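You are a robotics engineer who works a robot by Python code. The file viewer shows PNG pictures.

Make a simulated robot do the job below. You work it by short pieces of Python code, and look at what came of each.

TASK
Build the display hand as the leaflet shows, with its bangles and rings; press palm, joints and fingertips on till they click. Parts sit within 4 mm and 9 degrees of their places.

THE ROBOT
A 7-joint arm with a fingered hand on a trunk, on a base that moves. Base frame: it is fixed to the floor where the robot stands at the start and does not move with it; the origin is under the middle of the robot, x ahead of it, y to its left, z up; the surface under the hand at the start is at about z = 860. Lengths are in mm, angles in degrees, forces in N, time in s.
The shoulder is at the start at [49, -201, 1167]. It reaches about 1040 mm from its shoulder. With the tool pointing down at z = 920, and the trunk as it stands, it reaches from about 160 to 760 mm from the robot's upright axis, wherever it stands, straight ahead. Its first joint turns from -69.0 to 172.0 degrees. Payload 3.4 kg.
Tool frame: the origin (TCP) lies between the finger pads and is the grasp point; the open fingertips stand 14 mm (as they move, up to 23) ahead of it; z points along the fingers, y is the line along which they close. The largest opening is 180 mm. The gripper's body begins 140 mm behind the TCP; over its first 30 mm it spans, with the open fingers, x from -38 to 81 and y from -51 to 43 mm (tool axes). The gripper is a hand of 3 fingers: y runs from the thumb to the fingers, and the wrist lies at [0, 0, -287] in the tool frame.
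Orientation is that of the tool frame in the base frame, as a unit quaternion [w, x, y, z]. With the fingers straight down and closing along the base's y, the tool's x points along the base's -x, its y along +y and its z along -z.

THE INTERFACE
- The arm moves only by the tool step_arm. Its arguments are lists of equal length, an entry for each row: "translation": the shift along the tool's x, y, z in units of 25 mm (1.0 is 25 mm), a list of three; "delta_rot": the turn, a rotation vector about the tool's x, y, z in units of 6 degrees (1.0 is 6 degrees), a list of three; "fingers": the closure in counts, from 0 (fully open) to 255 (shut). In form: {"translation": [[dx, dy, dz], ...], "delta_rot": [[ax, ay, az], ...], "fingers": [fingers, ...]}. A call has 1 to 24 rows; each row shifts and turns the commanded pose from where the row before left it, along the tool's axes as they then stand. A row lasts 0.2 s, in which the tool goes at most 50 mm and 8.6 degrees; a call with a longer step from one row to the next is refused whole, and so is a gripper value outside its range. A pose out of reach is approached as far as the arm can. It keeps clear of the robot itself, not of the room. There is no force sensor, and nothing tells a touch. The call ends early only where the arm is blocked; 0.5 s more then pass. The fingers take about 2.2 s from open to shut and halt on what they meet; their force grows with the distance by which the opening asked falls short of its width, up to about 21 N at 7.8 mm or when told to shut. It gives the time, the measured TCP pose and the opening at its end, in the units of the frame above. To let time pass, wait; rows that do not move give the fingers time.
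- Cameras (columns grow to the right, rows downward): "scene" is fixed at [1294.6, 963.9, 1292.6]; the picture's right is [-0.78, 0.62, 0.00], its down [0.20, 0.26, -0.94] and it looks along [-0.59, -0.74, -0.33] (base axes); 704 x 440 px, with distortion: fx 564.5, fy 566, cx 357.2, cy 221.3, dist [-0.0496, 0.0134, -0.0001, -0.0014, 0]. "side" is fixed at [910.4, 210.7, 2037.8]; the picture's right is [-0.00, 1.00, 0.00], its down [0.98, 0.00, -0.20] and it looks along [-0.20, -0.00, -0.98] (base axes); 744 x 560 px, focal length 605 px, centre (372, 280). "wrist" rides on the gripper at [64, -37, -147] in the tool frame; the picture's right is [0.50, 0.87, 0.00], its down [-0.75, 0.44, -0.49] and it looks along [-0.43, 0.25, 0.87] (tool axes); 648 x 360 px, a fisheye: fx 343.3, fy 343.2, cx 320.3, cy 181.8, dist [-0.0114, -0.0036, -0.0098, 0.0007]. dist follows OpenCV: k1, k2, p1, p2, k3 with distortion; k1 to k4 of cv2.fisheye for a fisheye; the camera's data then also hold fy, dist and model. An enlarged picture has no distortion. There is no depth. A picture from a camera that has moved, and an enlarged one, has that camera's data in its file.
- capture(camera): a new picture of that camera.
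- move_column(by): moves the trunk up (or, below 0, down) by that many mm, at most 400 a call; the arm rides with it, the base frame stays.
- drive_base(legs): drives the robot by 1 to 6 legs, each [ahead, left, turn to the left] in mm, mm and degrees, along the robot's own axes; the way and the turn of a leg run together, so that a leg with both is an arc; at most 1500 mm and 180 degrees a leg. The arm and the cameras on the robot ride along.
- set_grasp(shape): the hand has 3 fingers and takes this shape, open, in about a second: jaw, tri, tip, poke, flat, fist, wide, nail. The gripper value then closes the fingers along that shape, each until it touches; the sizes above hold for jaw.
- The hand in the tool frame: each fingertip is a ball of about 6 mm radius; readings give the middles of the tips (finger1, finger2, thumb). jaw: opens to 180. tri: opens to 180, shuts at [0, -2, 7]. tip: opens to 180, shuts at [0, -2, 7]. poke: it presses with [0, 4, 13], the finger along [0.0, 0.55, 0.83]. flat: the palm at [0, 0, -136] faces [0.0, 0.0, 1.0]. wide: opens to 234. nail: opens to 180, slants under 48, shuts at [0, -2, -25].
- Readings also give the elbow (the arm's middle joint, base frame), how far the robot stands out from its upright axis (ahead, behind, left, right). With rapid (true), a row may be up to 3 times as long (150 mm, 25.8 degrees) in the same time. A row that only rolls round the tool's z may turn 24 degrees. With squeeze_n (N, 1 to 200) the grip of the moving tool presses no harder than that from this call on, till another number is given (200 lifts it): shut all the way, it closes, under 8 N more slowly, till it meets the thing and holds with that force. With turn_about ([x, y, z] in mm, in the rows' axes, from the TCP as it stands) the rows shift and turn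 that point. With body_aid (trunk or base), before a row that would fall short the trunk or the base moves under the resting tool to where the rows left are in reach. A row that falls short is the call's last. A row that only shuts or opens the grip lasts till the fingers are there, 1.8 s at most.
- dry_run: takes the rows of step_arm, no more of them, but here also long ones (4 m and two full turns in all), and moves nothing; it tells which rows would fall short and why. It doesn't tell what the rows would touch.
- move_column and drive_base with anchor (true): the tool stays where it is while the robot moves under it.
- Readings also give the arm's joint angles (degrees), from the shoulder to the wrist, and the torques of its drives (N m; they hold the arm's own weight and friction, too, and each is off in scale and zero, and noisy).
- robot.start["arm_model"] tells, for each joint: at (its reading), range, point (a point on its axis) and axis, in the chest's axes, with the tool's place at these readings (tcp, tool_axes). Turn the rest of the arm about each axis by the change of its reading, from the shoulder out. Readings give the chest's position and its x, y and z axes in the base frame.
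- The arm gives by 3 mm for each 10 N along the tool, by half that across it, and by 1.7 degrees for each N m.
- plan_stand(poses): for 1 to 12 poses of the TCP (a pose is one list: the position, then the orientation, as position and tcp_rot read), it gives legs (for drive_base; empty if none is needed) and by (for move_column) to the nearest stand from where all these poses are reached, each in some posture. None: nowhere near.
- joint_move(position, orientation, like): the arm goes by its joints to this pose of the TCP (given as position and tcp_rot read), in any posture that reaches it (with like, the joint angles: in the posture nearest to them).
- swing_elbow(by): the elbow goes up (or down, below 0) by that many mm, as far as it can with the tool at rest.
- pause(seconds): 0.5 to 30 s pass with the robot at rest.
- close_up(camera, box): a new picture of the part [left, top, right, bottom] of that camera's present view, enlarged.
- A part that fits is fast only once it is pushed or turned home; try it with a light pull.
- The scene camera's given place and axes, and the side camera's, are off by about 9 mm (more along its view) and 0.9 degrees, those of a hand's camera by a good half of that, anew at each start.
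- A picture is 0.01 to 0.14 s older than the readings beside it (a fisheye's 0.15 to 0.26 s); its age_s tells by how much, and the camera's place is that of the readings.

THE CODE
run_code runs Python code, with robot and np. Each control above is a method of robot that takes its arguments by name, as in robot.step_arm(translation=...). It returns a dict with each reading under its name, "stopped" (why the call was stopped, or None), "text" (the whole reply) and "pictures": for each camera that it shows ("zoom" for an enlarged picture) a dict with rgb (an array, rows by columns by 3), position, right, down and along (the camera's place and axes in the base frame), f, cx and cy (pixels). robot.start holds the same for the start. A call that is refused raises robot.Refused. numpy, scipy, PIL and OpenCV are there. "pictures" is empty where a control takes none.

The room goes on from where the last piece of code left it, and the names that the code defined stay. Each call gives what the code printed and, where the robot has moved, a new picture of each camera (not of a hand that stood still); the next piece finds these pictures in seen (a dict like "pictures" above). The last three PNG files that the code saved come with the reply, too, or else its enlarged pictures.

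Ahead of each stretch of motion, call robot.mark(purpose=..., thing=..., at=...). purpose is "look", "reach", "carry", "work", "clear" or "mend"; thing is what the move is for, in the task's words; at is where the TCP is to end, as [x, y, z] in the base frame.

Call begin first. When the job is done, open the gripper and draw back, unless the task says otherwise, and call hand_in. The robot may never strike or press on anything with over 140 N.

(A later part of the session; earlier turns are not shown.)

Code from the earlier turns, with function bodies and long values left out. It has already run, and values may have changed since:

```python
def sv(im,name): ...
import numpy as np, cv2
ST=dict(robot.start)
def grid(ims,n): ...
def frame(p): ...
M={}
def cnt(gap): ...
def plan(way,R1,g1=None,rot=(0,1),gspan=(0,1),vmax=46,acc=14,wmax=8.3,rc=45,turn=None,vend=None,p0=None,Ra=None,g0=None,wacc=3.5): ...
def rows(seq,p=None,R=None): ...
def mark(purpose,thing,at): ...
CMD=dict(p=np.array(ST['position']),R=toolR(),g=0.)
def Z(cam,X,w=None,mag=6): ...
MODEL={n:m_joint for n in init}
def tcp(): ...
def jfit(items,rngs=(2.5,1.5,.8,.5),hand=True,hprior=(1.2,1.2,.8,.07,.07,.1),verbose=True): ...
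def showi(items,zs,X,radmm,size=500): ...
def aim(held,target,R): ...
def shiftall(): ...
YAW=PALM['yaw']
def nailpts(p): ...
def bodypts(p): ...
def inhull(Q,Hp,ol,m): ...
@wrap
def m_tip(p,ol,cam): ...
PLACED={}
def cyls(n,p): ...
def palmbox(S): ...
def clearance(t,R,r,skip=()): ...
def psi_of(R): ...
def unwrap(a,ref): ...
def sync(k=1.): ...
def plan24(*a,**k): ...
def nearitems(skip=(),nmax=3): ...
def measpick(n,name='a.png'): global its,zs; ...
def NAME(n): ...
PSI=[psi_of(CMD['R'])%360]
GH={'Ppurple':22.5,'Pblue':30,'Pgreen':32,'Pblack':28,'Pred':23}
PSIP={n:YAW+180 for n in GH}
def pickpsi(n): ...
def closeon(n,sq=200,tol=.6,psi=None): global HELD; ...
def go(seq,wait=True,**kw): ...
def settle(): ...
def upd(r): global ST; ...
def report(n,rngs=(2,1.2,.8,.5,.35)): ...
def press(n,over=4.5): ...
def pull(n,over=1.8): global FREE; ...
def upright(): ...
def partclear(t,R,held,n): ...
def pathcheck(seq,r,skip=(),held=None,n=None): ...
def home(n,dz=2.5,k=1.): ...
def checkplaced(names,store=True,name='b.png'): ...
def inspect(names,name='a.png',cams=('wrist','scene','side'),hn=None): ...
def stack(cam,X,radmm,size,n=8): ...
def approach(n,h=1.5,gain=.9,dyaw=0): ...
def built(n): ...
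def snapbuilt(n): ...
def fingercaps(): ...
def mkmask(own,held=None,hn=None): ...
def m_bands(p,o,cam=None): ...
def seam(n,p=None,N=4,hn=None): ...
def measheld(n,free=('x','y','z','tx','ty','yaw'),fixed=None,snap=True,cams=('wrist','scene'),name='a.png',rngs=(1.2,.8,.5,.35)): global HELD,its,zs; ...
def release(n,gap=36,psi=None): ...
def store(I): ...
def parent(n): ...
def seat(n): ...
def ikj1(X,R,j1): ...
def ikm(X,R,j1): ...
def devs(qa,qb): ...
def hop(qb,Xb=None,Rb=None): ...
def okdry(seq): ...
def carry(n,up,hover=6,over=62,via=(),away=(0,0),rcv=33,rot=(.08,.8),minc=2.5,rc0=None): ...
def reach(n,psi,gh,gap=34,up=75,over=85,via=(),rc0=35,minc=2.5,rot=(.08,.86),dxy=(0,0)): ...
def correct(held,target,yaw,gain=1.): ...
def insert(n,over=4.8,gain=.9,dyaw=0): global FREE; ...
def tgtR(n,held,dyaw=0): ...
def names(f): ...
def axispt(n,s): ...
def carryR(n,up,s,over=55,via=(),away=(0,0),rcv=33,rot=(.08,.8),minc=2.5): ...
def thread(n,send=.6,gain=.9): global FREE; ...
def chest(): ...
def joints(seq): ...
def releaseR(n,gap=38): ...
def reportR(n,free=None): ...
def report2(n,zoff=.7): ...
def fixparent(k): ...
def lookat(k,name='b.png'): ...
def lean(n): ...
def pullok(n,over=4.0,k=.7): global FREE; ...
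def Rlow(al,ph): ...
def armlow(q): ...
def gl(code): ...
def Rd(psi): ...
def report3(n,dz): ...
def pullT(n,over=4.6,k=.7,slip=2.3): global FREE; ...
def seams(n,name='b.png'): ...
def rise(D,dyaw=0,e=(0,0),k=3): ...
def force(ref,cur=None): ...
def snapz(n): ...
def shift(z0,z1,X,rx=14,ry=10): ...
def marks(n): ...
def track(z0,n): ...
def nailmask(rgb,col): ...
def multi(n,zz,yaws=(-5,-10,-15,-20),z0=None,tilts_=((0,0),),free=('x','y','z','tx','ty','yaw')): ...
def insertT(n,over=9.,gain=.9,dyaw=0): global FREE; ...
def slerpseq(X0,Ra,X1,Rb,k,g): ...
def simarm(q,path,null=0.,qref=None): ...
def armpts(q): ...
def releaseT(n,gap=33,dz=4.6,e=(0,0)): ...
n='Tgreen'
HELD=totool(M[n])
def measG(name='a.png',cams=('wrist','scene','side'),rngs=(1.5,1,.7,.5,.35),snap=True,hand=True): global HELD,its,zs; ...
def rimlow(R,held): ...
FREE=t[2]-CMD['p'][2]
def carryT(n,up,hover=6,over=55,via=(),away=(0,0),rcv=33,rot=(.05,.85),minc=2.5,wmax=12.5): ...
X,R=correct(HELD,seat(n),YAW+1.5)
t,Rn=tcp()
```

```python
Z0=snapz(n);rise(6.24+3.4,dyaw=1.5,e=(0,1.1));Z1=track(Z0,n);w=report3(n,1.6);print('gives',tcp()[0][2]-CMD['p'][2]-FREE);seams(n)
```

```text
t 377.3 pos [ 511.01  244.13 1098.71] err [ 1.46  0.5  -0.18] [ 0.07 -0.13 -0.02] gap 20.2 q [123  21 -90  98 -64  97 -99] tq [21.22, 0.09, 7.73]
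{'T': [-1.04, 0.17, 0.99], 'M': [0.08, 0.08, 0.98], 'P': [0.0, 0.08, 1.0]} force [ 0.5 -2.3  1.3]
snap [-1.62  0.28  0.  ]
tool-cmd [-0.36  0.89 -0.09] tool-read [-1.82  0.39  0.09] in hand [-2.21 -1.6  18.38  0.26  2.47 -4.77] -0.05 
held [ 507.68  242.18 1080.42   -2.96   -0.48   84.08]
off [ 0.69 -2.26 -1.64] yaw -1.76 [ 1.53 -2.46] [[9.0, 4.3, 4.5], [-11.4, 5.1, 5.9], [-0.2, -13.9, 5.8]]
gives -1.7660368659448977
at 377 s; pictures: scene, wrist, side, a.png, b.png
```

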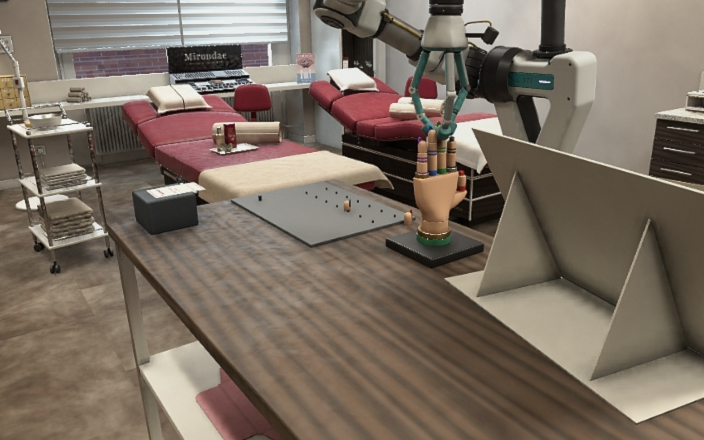

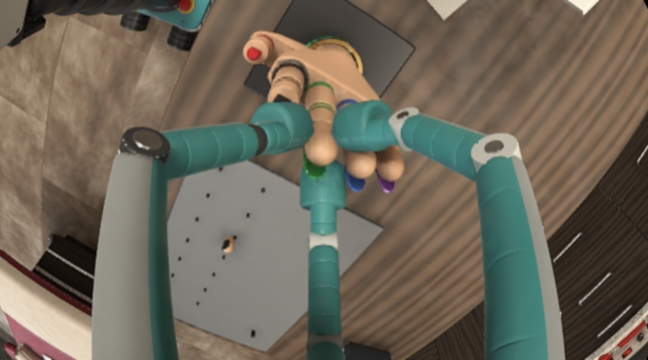

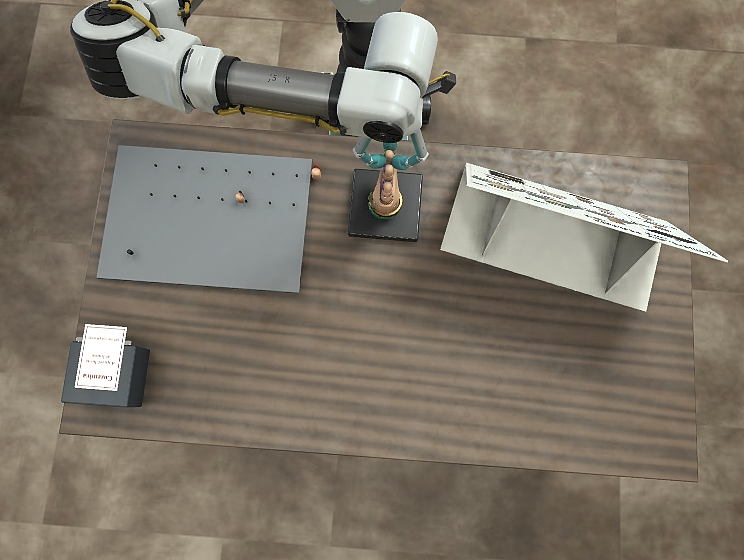

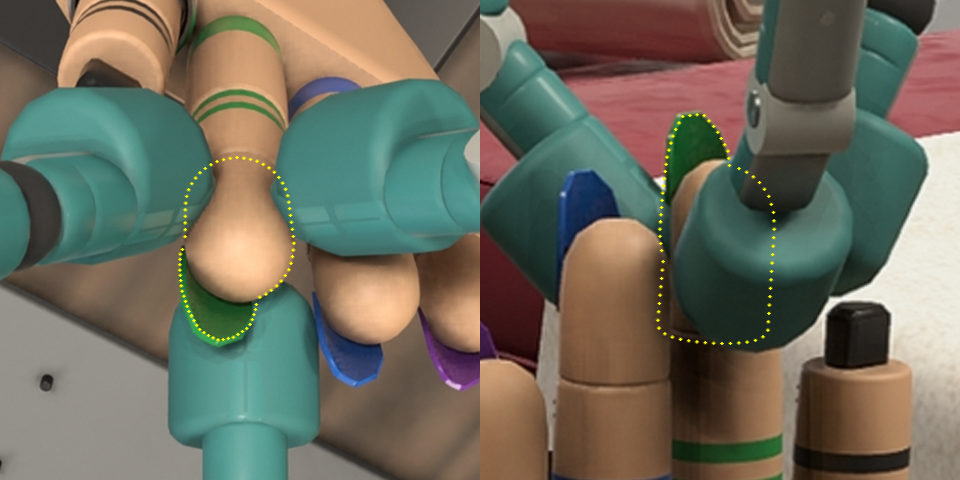

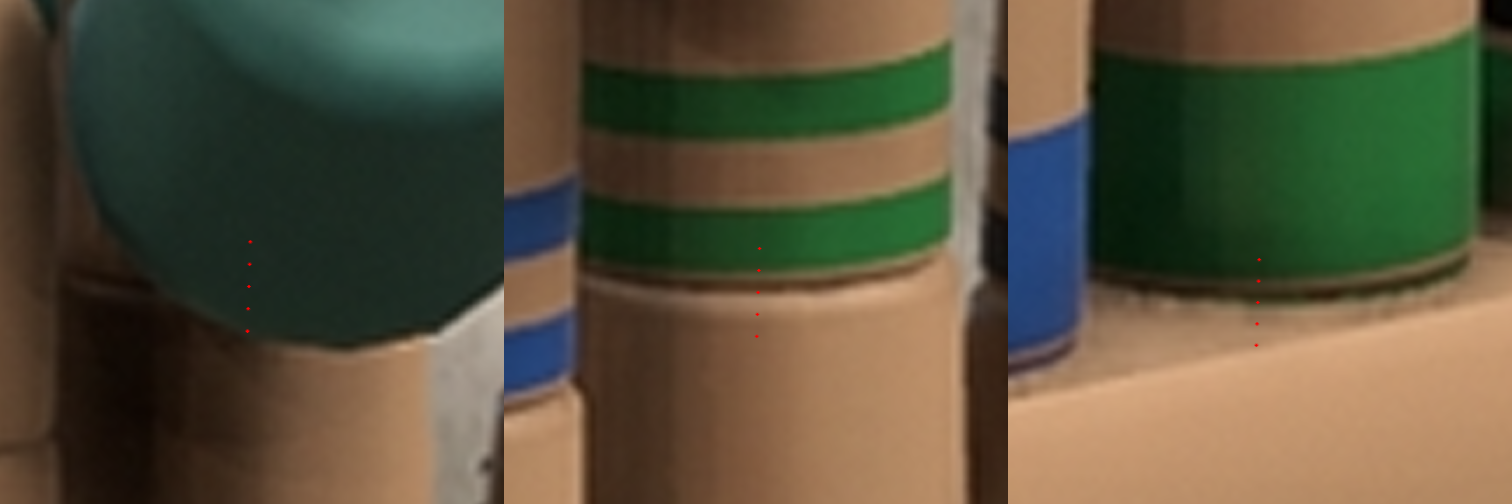

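```python
def leanM(n):
    k='M'+n[1:];c=frame(PLACED[k])[0]+[0,0,8];zz=[Z('wrist',c,w=170),Z('scene',c)];I=[]
    for kk in [k,'P'+n[1:]]:
        I+=jfit([dict(n=kk,m=MODEL[kk],p=PLACED[kk],free=['x','y','z','tx','ty'] if kk==k else ['tx','ty'],zs=zz,mask=mkmask(kk,HELD,n),prior=dict(z=.5,tx=2,ty=2))],rngs=(1.5,1,.6,.4),hand=False)
    c0,R=frame(I[0]['p']);s=seat('P'+n[1:]);print('foot',(c0-s)[:2],'top',(c0+R[:,2]*I[0]['p']['h']-s)[:2]);sv(grid(showi(I,zz,c,36,600),2),'a.png');return I
I=leanM(n)
```

```text
Mgreen {'x': 506.64, 'y': 244.6, 'z': 1056.25, 'tx': 1.45, 'ty': 1.23} ['wr 40/137 0.06', 'sc 52/118 0.04']
  Pgreen {'tx': 1.26, 'ty': 0.97} ['wr 45/121 0.06', 'sc 44/102 0.07']
foot [ 0.6  -0.68] top [ 1.14 -1.32]
at 377 s; pictures: a.png
```

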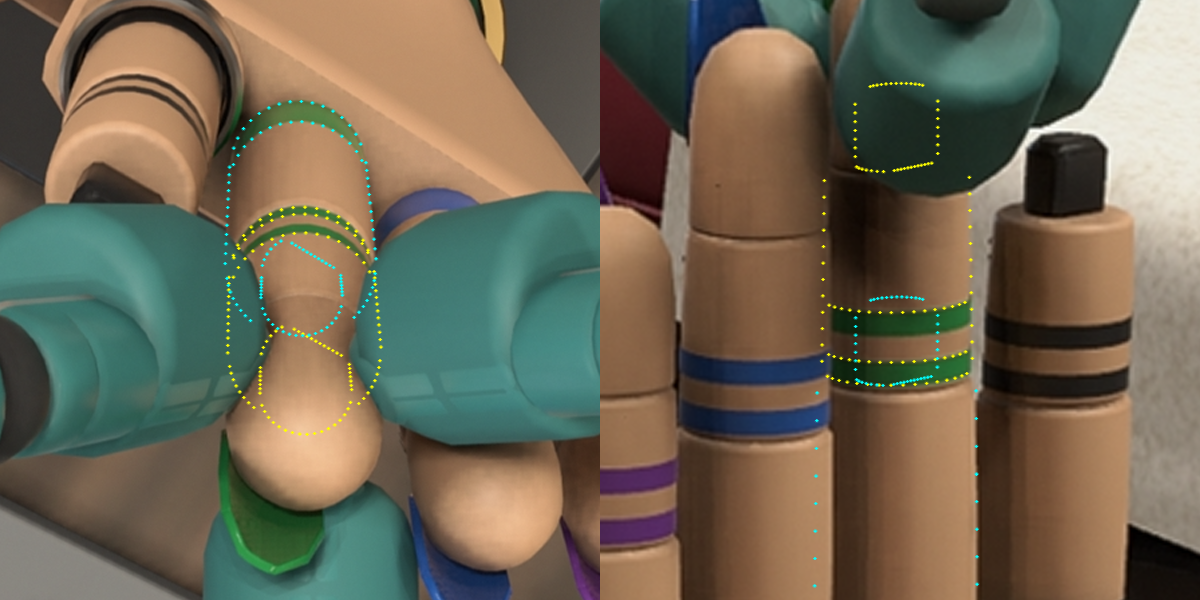

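```python
HELD.update(x=-1.3,y=-1.7,z=17.5,tx=.6,ty=.5)
releaseT(n,gap=32,dz=5.2,e=(-.5,1.0));PLACED['Mgreen'].update(z=1056.25,x=506.3,y=245.,tx=.5,ty=.5);PLACED['Pgreen'].update(tx=.5,ty=.5);s_=seat(n);PLACED[n].update(x=s_[0],y=s_[1],z=s_[2])
n='Tblack';GH[n]=11.3
def reachT(n,psi,gh,gap=34,up=75,over=85,via=(),rc0=30,minc=2.5,rot=(.1,.86),dxy=(0,0),wmax=12):
    p=M[n];X=np.array([p['x']+dxy[0],p['y']+dxy[1],p['z']+gh+7]);R=Rd(psi)
    seq=plan([CMD['p']+[0,0,up]]+list(via)+[X+[0,0,over],X],R,cnt(gap),rot=rot,gspan=(.15,.7),rc=[rc0]+[60]*len(via)+[over-36],vend=6,turn=psi-PSI[0],wmax=wmax,wacc=4.5)
    mx=np.linalg.norm(rows(seq)['delta_rot'],axis=1).max()*6;print('rows',len(seq),'turn',round(psi-PSI[0]),mx);assert len(seq)<=24
    a,b=pathcheck(seq,None);assert min([v[0] for v in a.values()]+[9])>minc;okdry(seq)
    mark('reach',NAME(n),X);go(seq,**(dict(rapid=True) if mx>8.5 else {}));PSI[0]=psi
print(pickpsi(n),PSI)
reachT(n,pickpsi(n),GH[n]-.8,gap=33,up=62,dxy=(.5,.3))
measpick(n);store(inspect(['Tgreen'],name='b.png',cams=('scene','side')));lookat('Mblack','c.png')
```

```text
t 378.1 pos [ 510.89  245.13 1098.2 ] err [1.84 0.51 4.51] [ 0.11 -0.19 -0.18] gap 20.2 q [123  20 -90  98 -64  96 -99] tq [17.26, -1.84, 5.15]
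t 380.0 pos [ 508.48  244.5  1099.43] err [0.68 1.   1.25] [ 0.02 -0.12 -0.06] gap 31.6 q [123  21 -90  98 -64  97 -99] tq [20.6, 0.03, 7.8]
137.5085373785264 [np.float64(267.32648903113034)]
rows 21 turn -130 11.562893992172805
path clearance {'Mblack': (6.8, 2.8), 'Mgreen': (10.4, 12.2), 'Mblue': (13.1, 11.4), 'Tblue': (7.4, 6.3), 'Tgreen': (6.4, 8.1), 'Tblack': (7.7, 9.5)} (99, None)
t 385.2 pos [511.7  -48.45 885.55] err [ 1.9  -0.58 -0.15] [0.38 0.08 0.4 ] gap 33.4 q [ 121   66 -118  119  -84   81    2] tq [15.31, -6.57, 7.83]
snap [-0.27  0.36  0.  ]
tool [511.18 -47.93 885.4 ] -cmd [ 1.39 -0.07 -0.3 ] [0.38 0.08 0.41] -read [-0.51  0.51 -0.15  0.    0.    0.  ]
  Tblack {} ['wr 64/78 0.10']
  Tred {} ['wr 0/75 -1.00']
  Tblack {'yaw': -43.67} ['wr 66/78 0.09']
part in tool [-1.15  1.5  17.2 ] tips [[20.1, 11.1, 7.3], [-19.0, 11.0, 7.4], [-0.2, -22.7, 6.9]]
  Tgreen {'x': 506.59, 'y': 244.62, 'z': 1081.48, 'tx': 0.46, 'ty': 0.48, 'yaw': 86.58} ['sc 54/74 0.09', 'si 68/79 0.14']
Tgreen off [ 0.07 -0.16  0.  ]
  Mblack {'x': 482.3, 'y': 248.08, 'z': 1051.58, 'tx': -0.73, 'ty': -0.61, 'yaw': 88.03} ['sc 103/118 0.09', 'si 75/132 0.07']
Mblack off [ 0.08 -0.15  1.02]
Pblack leans [-1.39  0.53]
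at 385 s; pictures: scene, wrist, side, a.png, b.png, c.png
```

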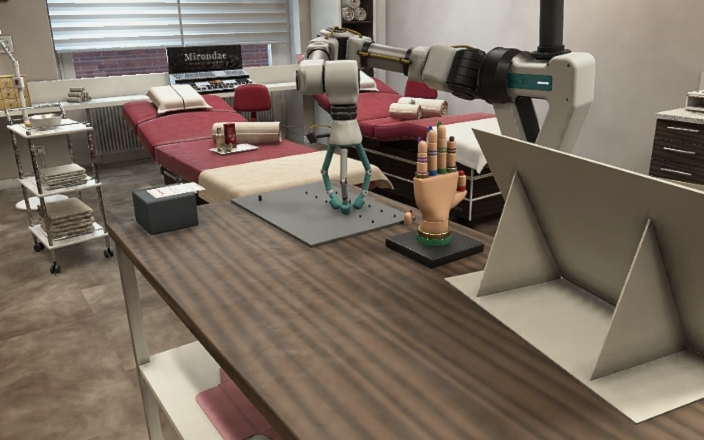

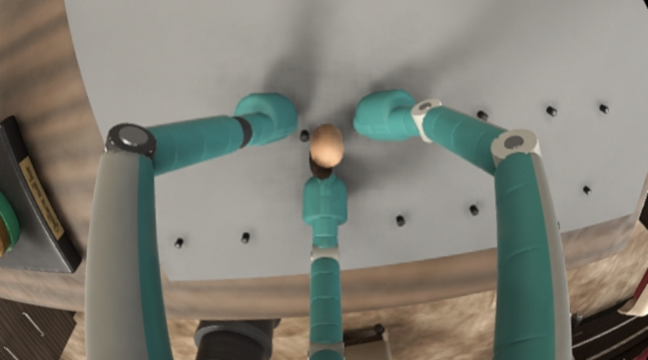

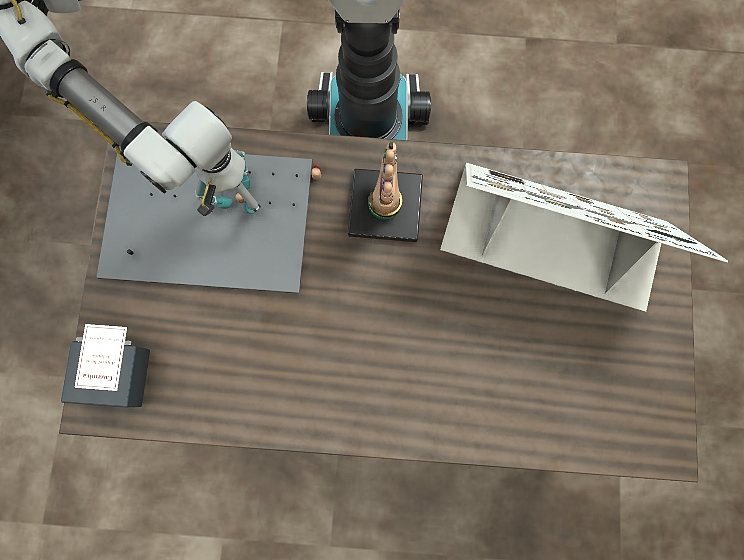

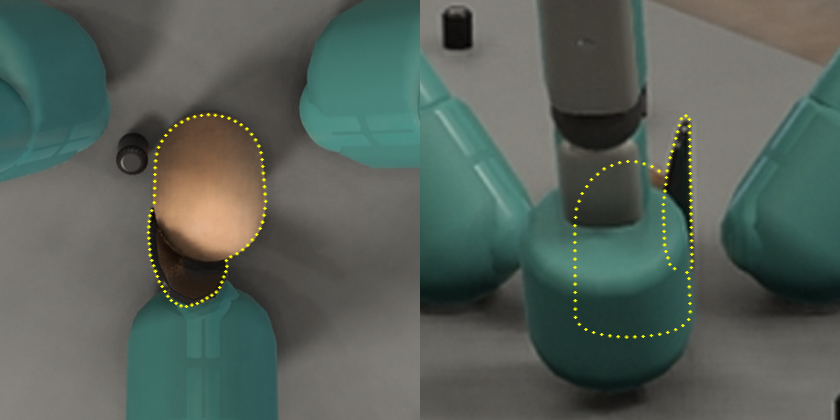

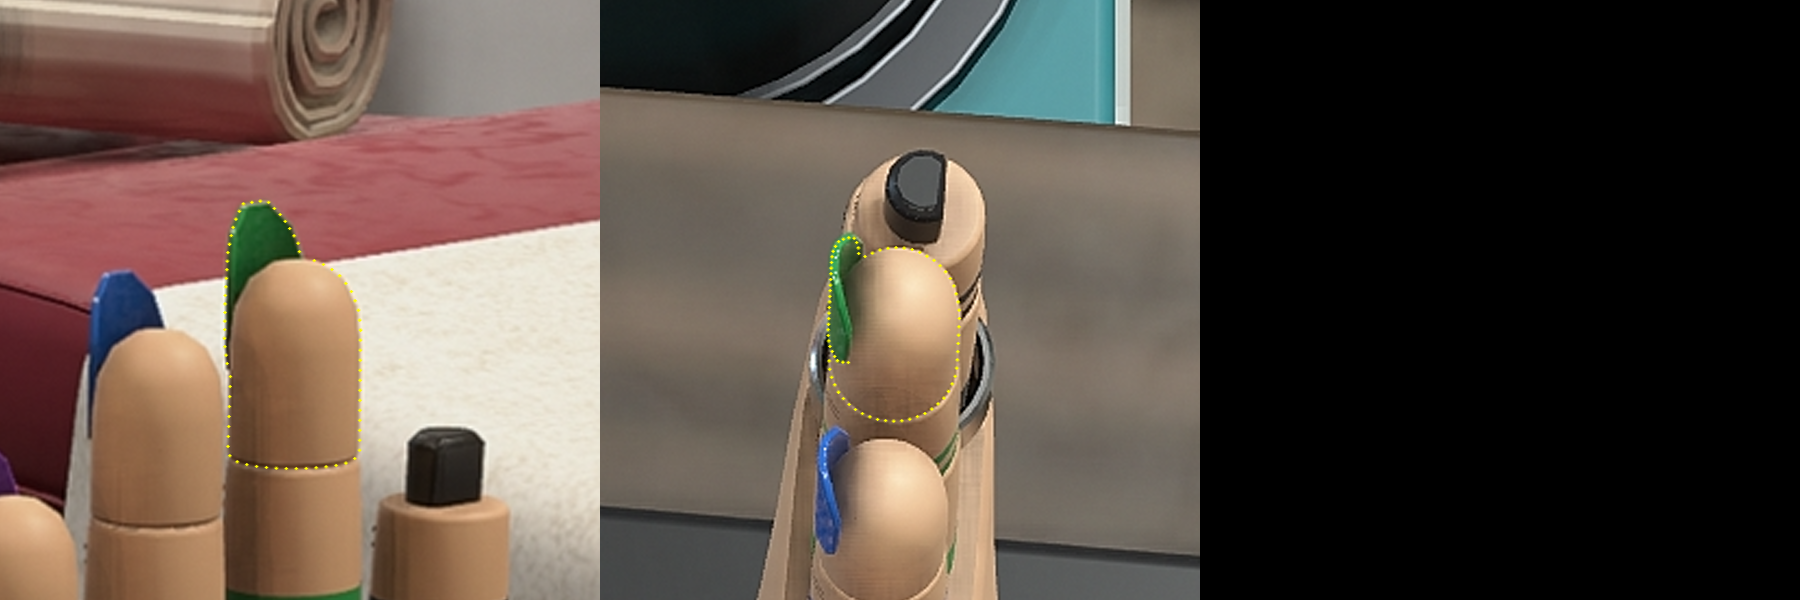

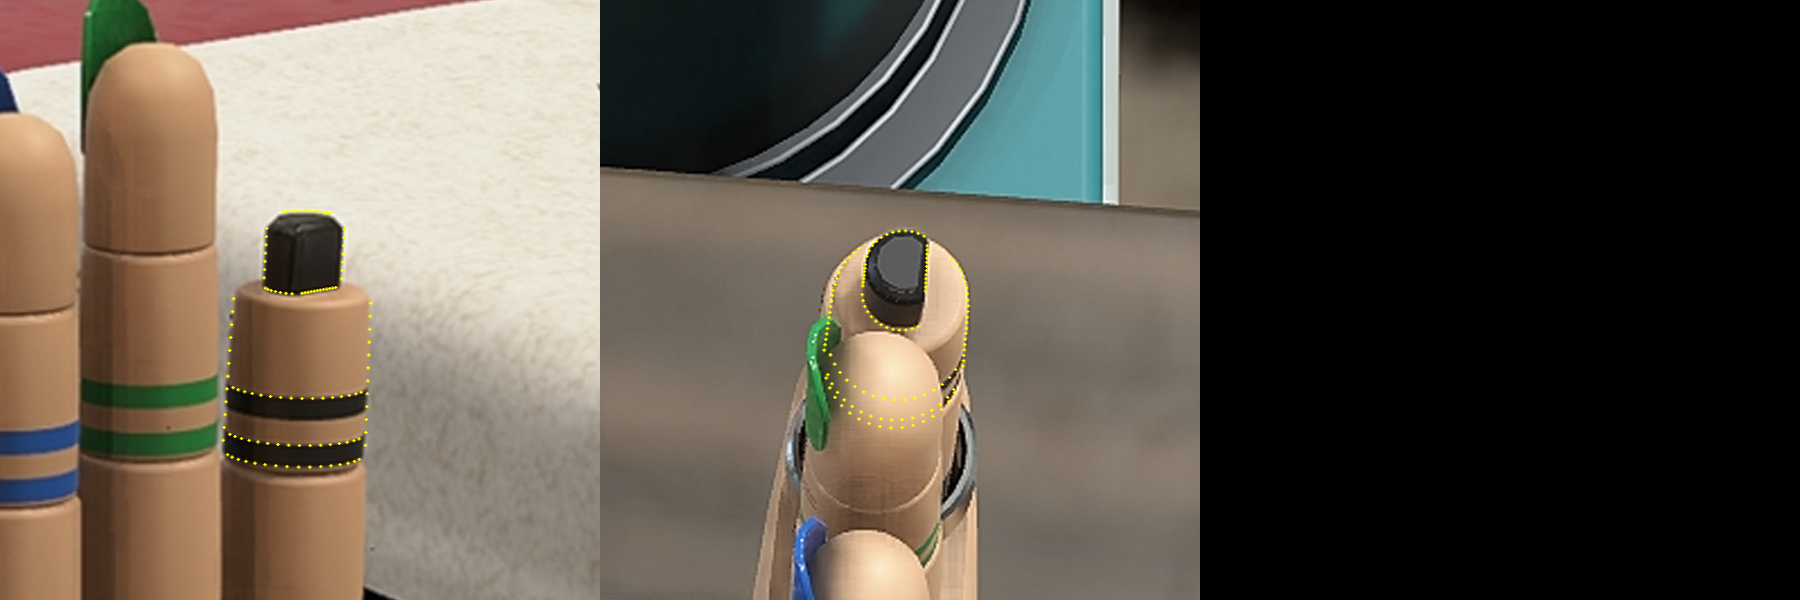

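```python
t,R=tcp();d_=-R@np.array([-.8,-1.,0]);M[n]['x']+=d_[0];M[n]['y']+=d_[1]
closeon(n,sq=11);HELD.update(x=-.8,y=-1.)
w=measheld(n,free=('x','y','tx','ty','yaw'),cams=('wrist','side'),rngs=(1.6,1.2,.8,.5,.35))
```

```text
shift [-1.67 -1.28  1.1 ]
t 387.3 pos [510.11 -48.31 887.37] err [1.97 0.85 0.57] [0.27 0.13 0.28] gap 19.5 q [ 121   66 -118  120  -84   81    2] tq [15.2, -6.93, 7.62]
[[9.4, 6.1, 6.4], [-9.0, 4.6, 5.8], [-1.1, -14.6, 6.4]]
snapheld [ 0.24 -0.03 -0.  ]
tool-cmd [1.55 0.02 0.58] tool-read [-0.43 -0.82  0.01] in hand [ 0.21 -1.45 18.3   1.74 -1.92 -4.87] -0.18 
held [510.77 -48.1  869.08  -0.07  -2.58 -48.54]
at 387 s; pictures: scene, wrist, side, a.png
```

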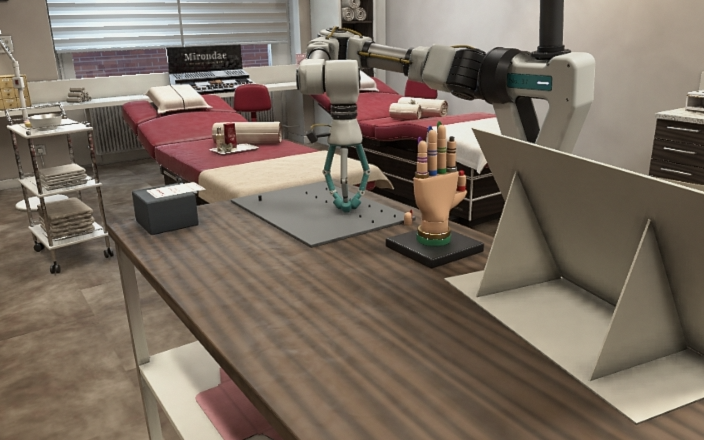

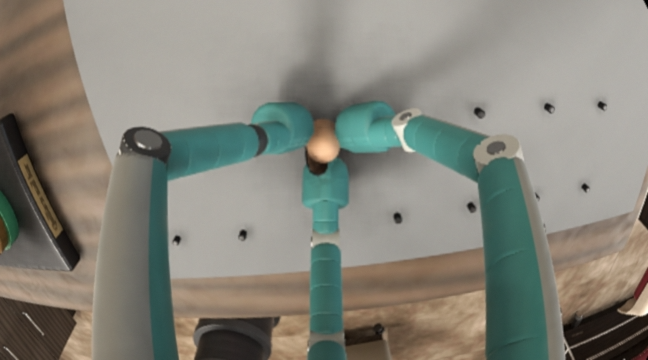

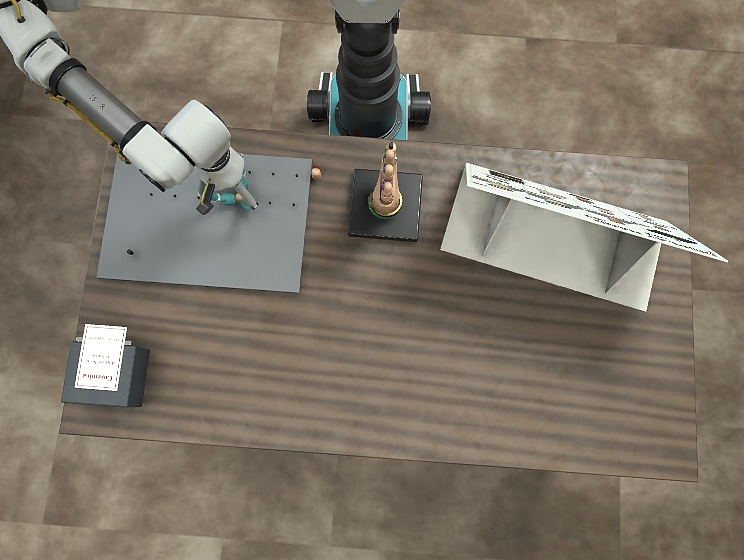

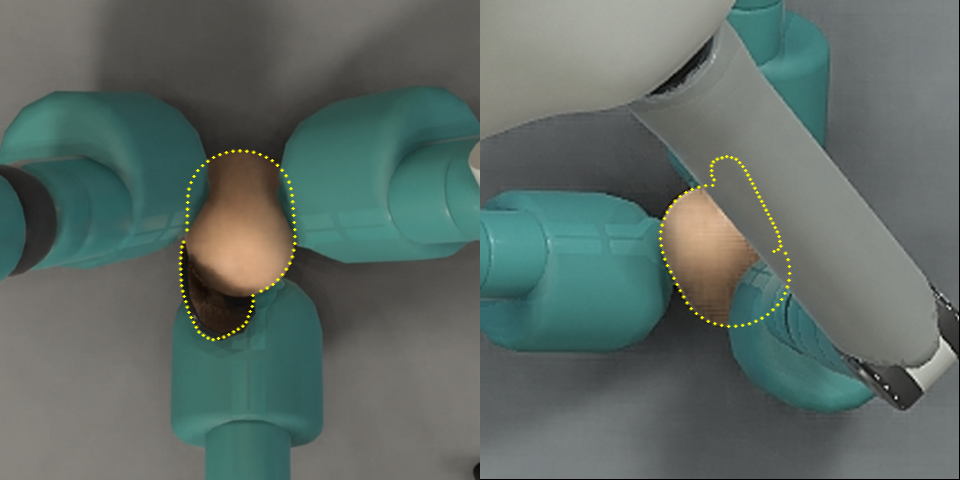

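```python
HELD.update(tx=1.,ty=-1.,z=18.)
w=carryT(n,80,hover=6,over=58,via=[np.array([485,140,1140.])],away=(-.5,-1.8),wmax=12,rot=(.08,.82))
```

```text
rows 22 psi 272 turn 135
max step 11.508807217303136 30.435824343700553
path clearance {'Tgreen': (4.8, 0.6), 'Mgreen': (10.8, 6.2), 'Mblack': (12.4, 10.2)} (6.2, 'Mblack')
t 392.6 pos [ 483.99  246.01 1106.12] err [ 1.25 -0.79 -0.01] [-0.06  0.13  0.35] gap 19.2 q [ 125   20  -90  101  -62   96 -101] tq [19.88, -0.3, 7.64]
snap [-2.16  1.49  0.  ]
snapheld [ 0.37 -0.45 -0.01]
tool-cmd [-0.74  0.94 -0.6 ] tool-read [-1.99  1.73 -0.59] in hand [ 0.84 -2.22 17.48  1.35 -0.7  -0.66] -0.24 
held [ 480.    248.11 1088.01   -0.31    0.4    90.03]
off [-2.06 -0.25 14.9 ] yaw 4.19 [[9.4, 5.1, 6.0], [-9.0, 4.6, 5.8], [-1.1, -14.6, 6.4]]
at 393 s; pictures: scene, wrist, side, a.png
```

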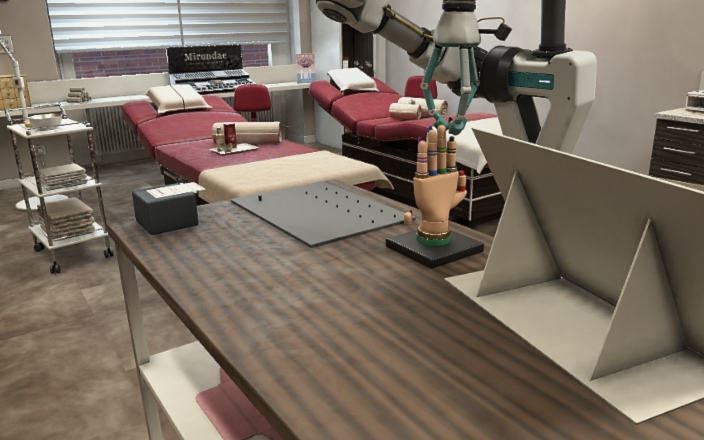

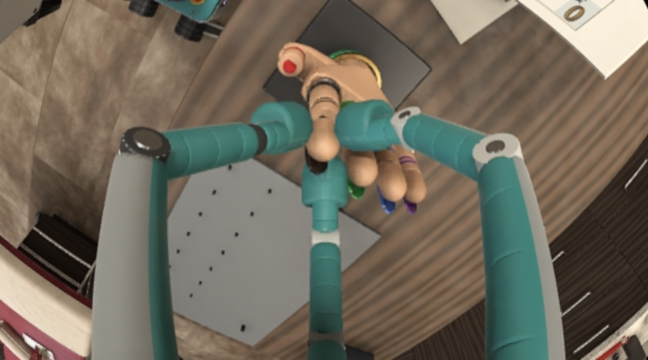

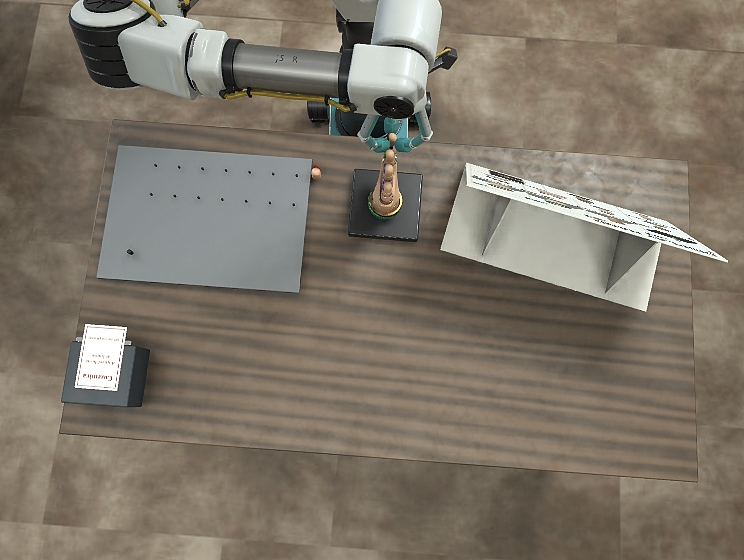

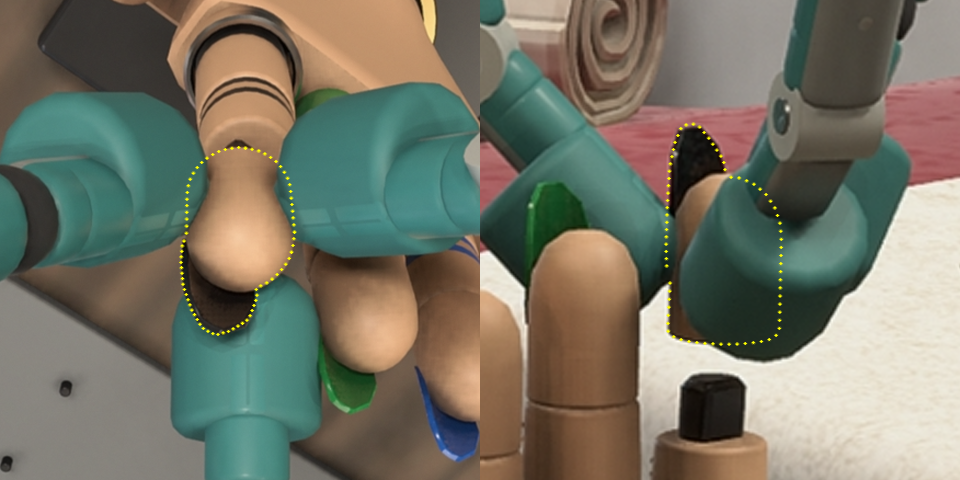

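```python
FREEQ=list(ST['joint torques'])
X,R=correct(HELD,seat(n),YAW+2);t,Rn=tcp();print(clearance(t+X-CMD['p']-[0,0,3.5],R,12.5,[n]))
w=insertT(n,over=8.2,gain=.85,dyaw=2)
```

```text
{'Pgreen': (14.5, 9.6), 'Pblack': (15.1, 13.4), 'Mblack': (-0.5, 0.2), 'Mgreen': (3.1, -1.1), 'Tgreen': (3.8, -0.4)}
t 395.8 pos [ 484.19  247.26 1089.23] err [-0.16  0.41  6.19] [ 0.22 -0.01  0.06] gap 19.7 q [124  20 -91 102 -63  94 -98] tq [15.34, -2.82, 3.64]
snap [-0.99  1.    0.  ]
tool-cmd [-1.3   1.43  5.4 ] tool-read [-1.14  1.02 -0.79] in hand [ 0.48 -2.43 15.52 -0.63  1.08  1.47] -0.33 
held [ 480.99  248.56 1072.86   -1.58   -2.06   89.77]
off [-1.08  0.21 -0.25] yaw 3.93 [-1.35  1.79] [[9.8, 4.2, 4.5], [-9.4, 3.6, 5.7], [-1.1, -14.6, 6.4]]
force [ -0.1   2.  -13.5] gives 6.0 [('Pblack', array([0.89, 0.99])), ('Mblack', array([0.64, 0.62]))]
at 396 s; pictures: scene, wrist, side, a.png, b.png
```

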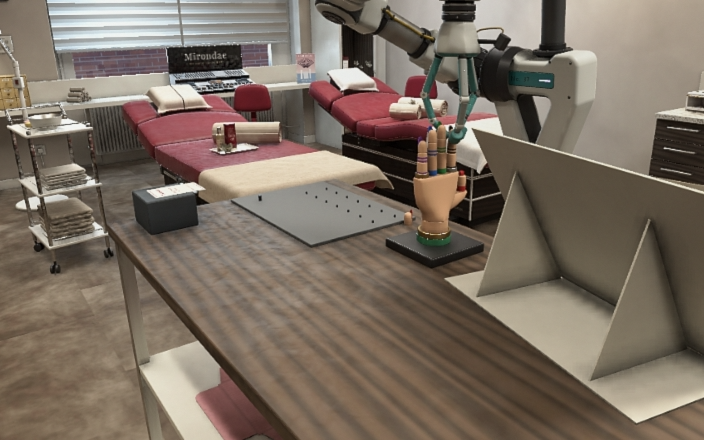

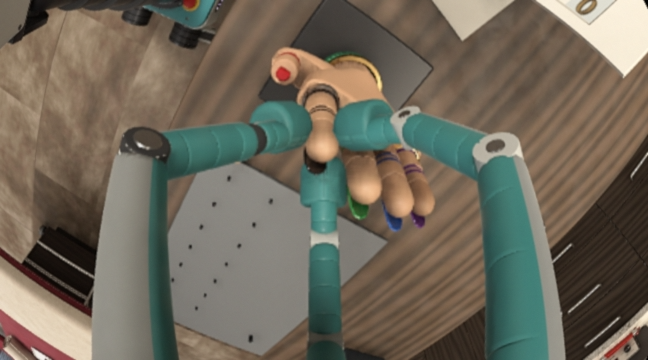

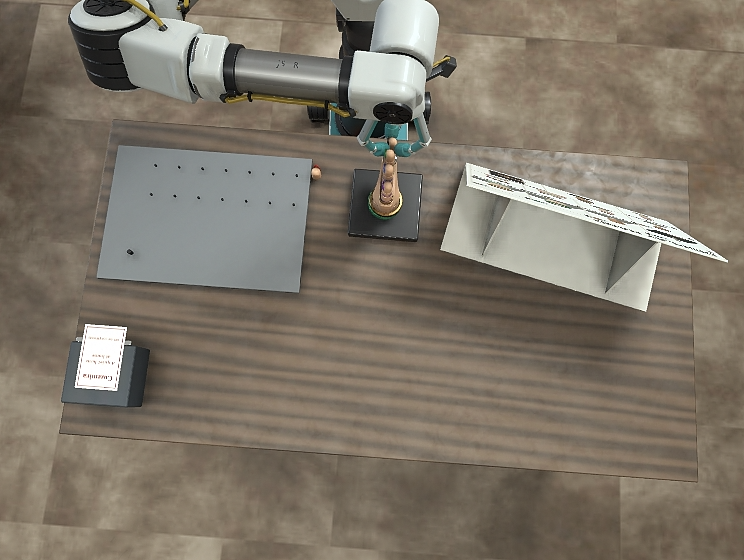

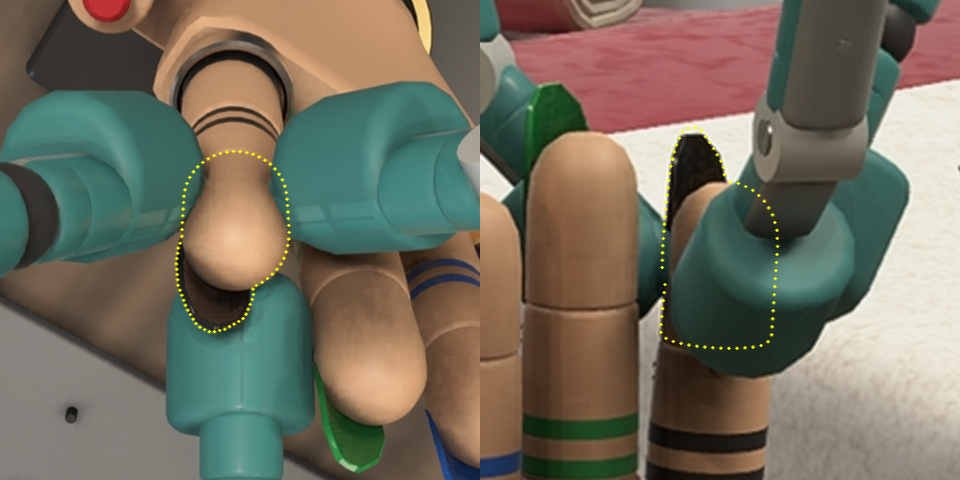

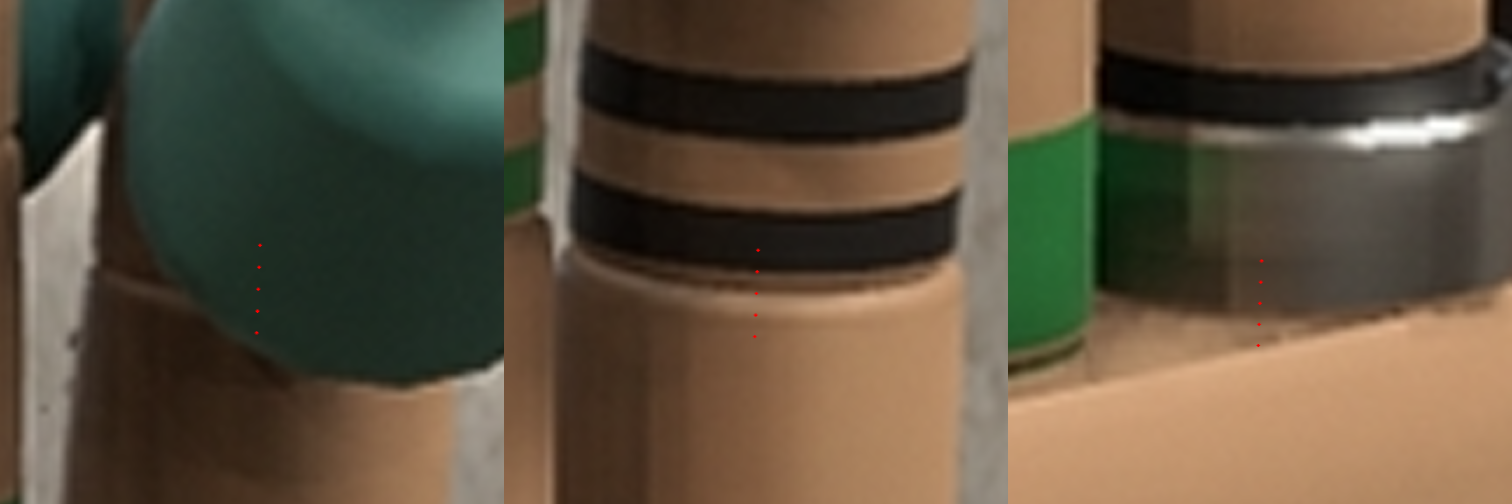

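```python
Z0=snapz(n);rise(8.6,dyaw=-2.8,e=(.5,-1.3));Z1=track(Z0,n);w=report3(n,1.6);print('gives',tcp()[0][2]-CMD['p'][2]-FREE);I=leanM(n);seams(n)
```

```text
t 397.5 pos [ 485.44  245.31 1091.01] err [ 0.61 -0.14 -0.63] [0.15 0.01 0.17] gap 19.9 q [125  21 -91 102 -63  94 -95] tq [21.67, 0.8, 9.32]
{'T': [-2.37, 0.17, 0.94], 'M': [-1.62, 0.25, 0.99], 'P': [0.08, 0.0, 1.0]} force [ 0.1 -0.7  5.5]
snap [-1.11  1.33  0.  ]
tool-cmd [-0.5   1.07 -1.13] tool-read [-1.11  1.21 -0.5 ] in hand [ 0.78 -2.56 16.94  0.09  0.36  3.69] -0.35 
held [ 482.19  247.16 1073.5    -0.97   -1.29   89.3 ]
off [ 0.13 -1.19  0.4 ] yaw 3.46 [-0.05  0.31] [[10.4, 5.3, 5.6], [-9.0, 4.6, 4.8], [-1.1, -14.6, 6.4]]
gives -0.527014418643148
  Mblack {'x': 482.12, 'y': 247.16, 'z': 1051.3, 'tx': -0.06, 'ty': -0.05} ['wr 43/137 0.05', 'sc 58/118 0.05']
  Pblack {'tx': -0.11, 'ty': 0.3} ['wr 27/122 0.08', 'sc 31/102 0.11']
foot [0.12 0.13] top [0.1  0.15]
at 397 s; pictures: scene, wrist, side, a.png, b.png
```

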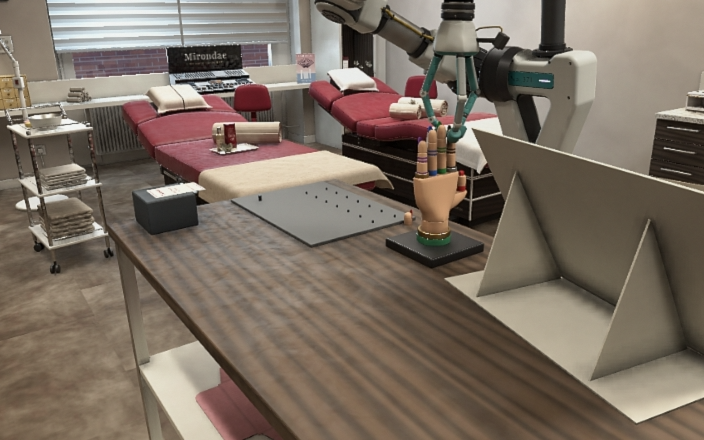

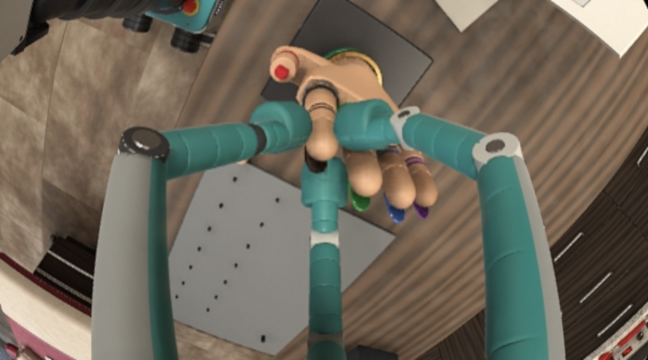

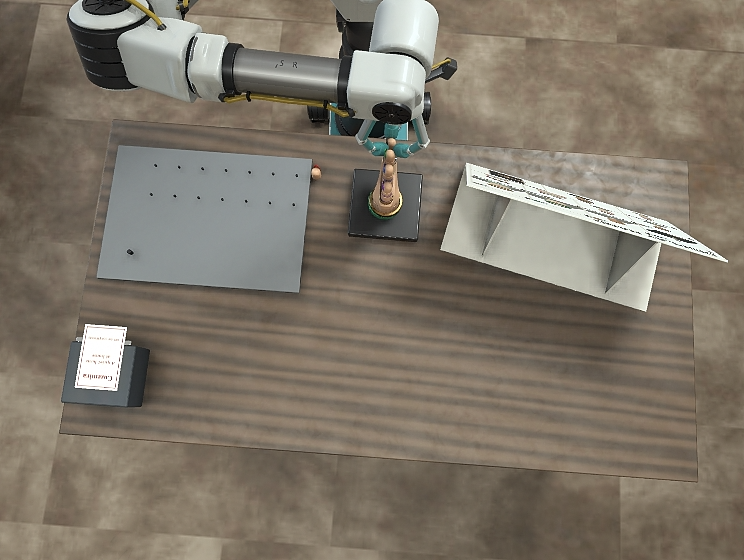

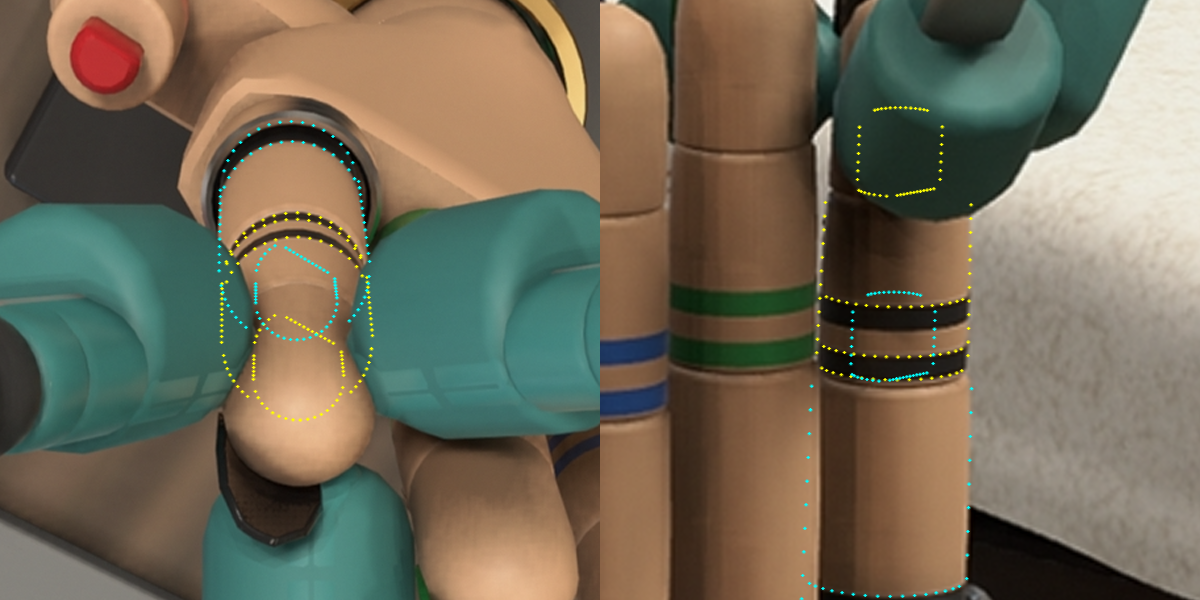

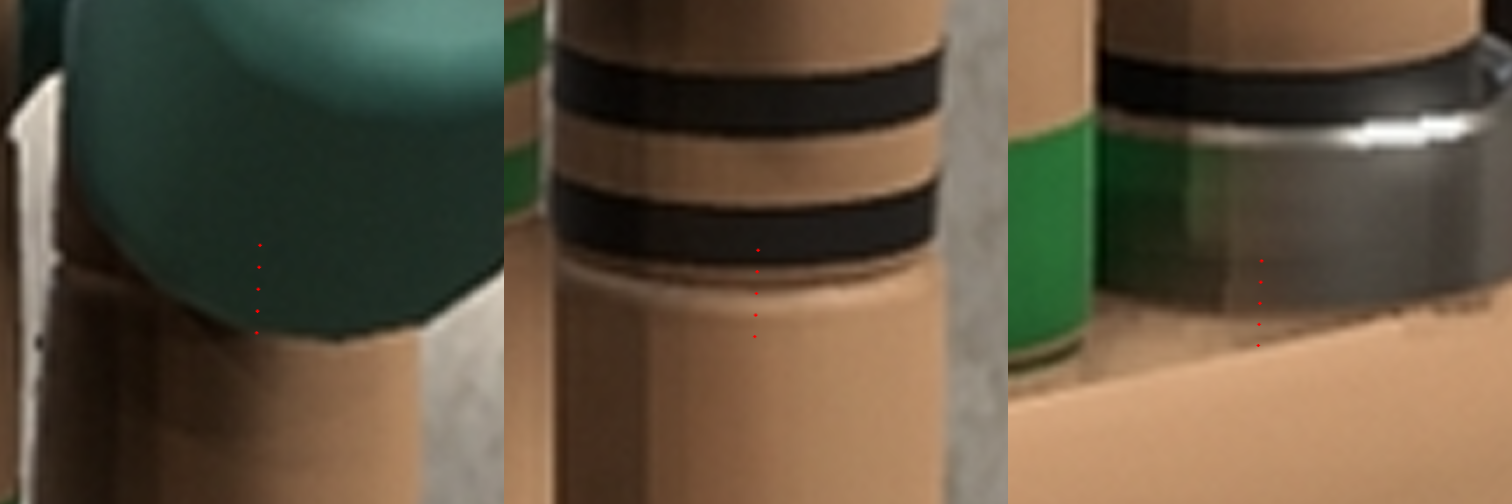

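```python
releaseT(n,gap=32,dz=5.5,e=(0.4,0))
r=robot.pause(seconds=0.5);upd(r)
print(tcp()[0],CMD['p'],ST['opening'] if 'opening' in ST else list(ST.keys()))
PLACED['Mblack'].update(x=482.1,y=247.2,z=1051.15,tx=0,ty=0); PLACED['Pblack'].update(tx=0,ty=0)
s=seat(n);PLACED[n].update(x=s[0],y=s[1],z=s[2]);print(s)
print(M['Tred'],GH['Tred'],PSIP['Tred'],pickpsi('Tred'),PSI)
```

```text
t 398.1 pos [ 486.03  245.17 1089.79] err [ 0.8  -0.28  3.65] [0.18 0.02 0.1 ] gap 19.9 q [124  21 -91 103 -63  94 -95] tq [17.99, -1.49, 6.35]
t 399.9 pos [ 483.71  246.51 1091.57] err [0.18 0.55 0.94] [ 0.14 -0.01  0.08] gap 31.6 q [124  21 -91 103 -63  94 -95] tq [20.22, -0.9, 7.85]
t 400.4 pos [ 483.43  246.63 1091.67] err [-0.09  0.67  1.04] [ 0.15 -0.03  0.09] gap 32.9 q [124  21 -91 103 -63  94 -95] tq [19.96, -0.46, 7.62]
[ 483.43  246.63 1091.67] [ 483.52  245.96 1090.64] ['stopped', 'text', 't', 'position', 'tcp_rot', 'finger_gap', 'shape', 'fingertips', 'joint angles', 'joint torques', 'elbow', 'trunk travel left (down, up)', 'robot x, y, heading', 'stands out', 'chest position', 'chest axes', 'pictures']
[ 482.1   247.2  1072.68]
{'r0': 9.454006809494025, 'r1': 9.125309356725978, 'h': 27.55395480318201, 'dh': 9.127290746605473, 'xn': 9.661796250734842, 'k': 0.25937592223559147, 'Rn': 8.69802849668338, 'w': 6.8265830734221, 'h0': 10.471886192991644, 'h1': 33.22631767132215, 'th_': 1.0, 'f0': 0.3008612328803463, 'f1': 0.7968360186150963, 'f3': 1.0233862748411402, 'f4': 0.9406036360488796, 'f5': 0.7222615430948394, 'f6': 0.30447998582440206, 'x': 453.3525839340336, 'y': 102.30696430755933, 'z': 860.25, 'yaw': -23.079740310673557} 15.0 266 157.08138453583786 [np.float64(267.1786195586471)]
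at 400 s; pictures: scene, wrist, side
```

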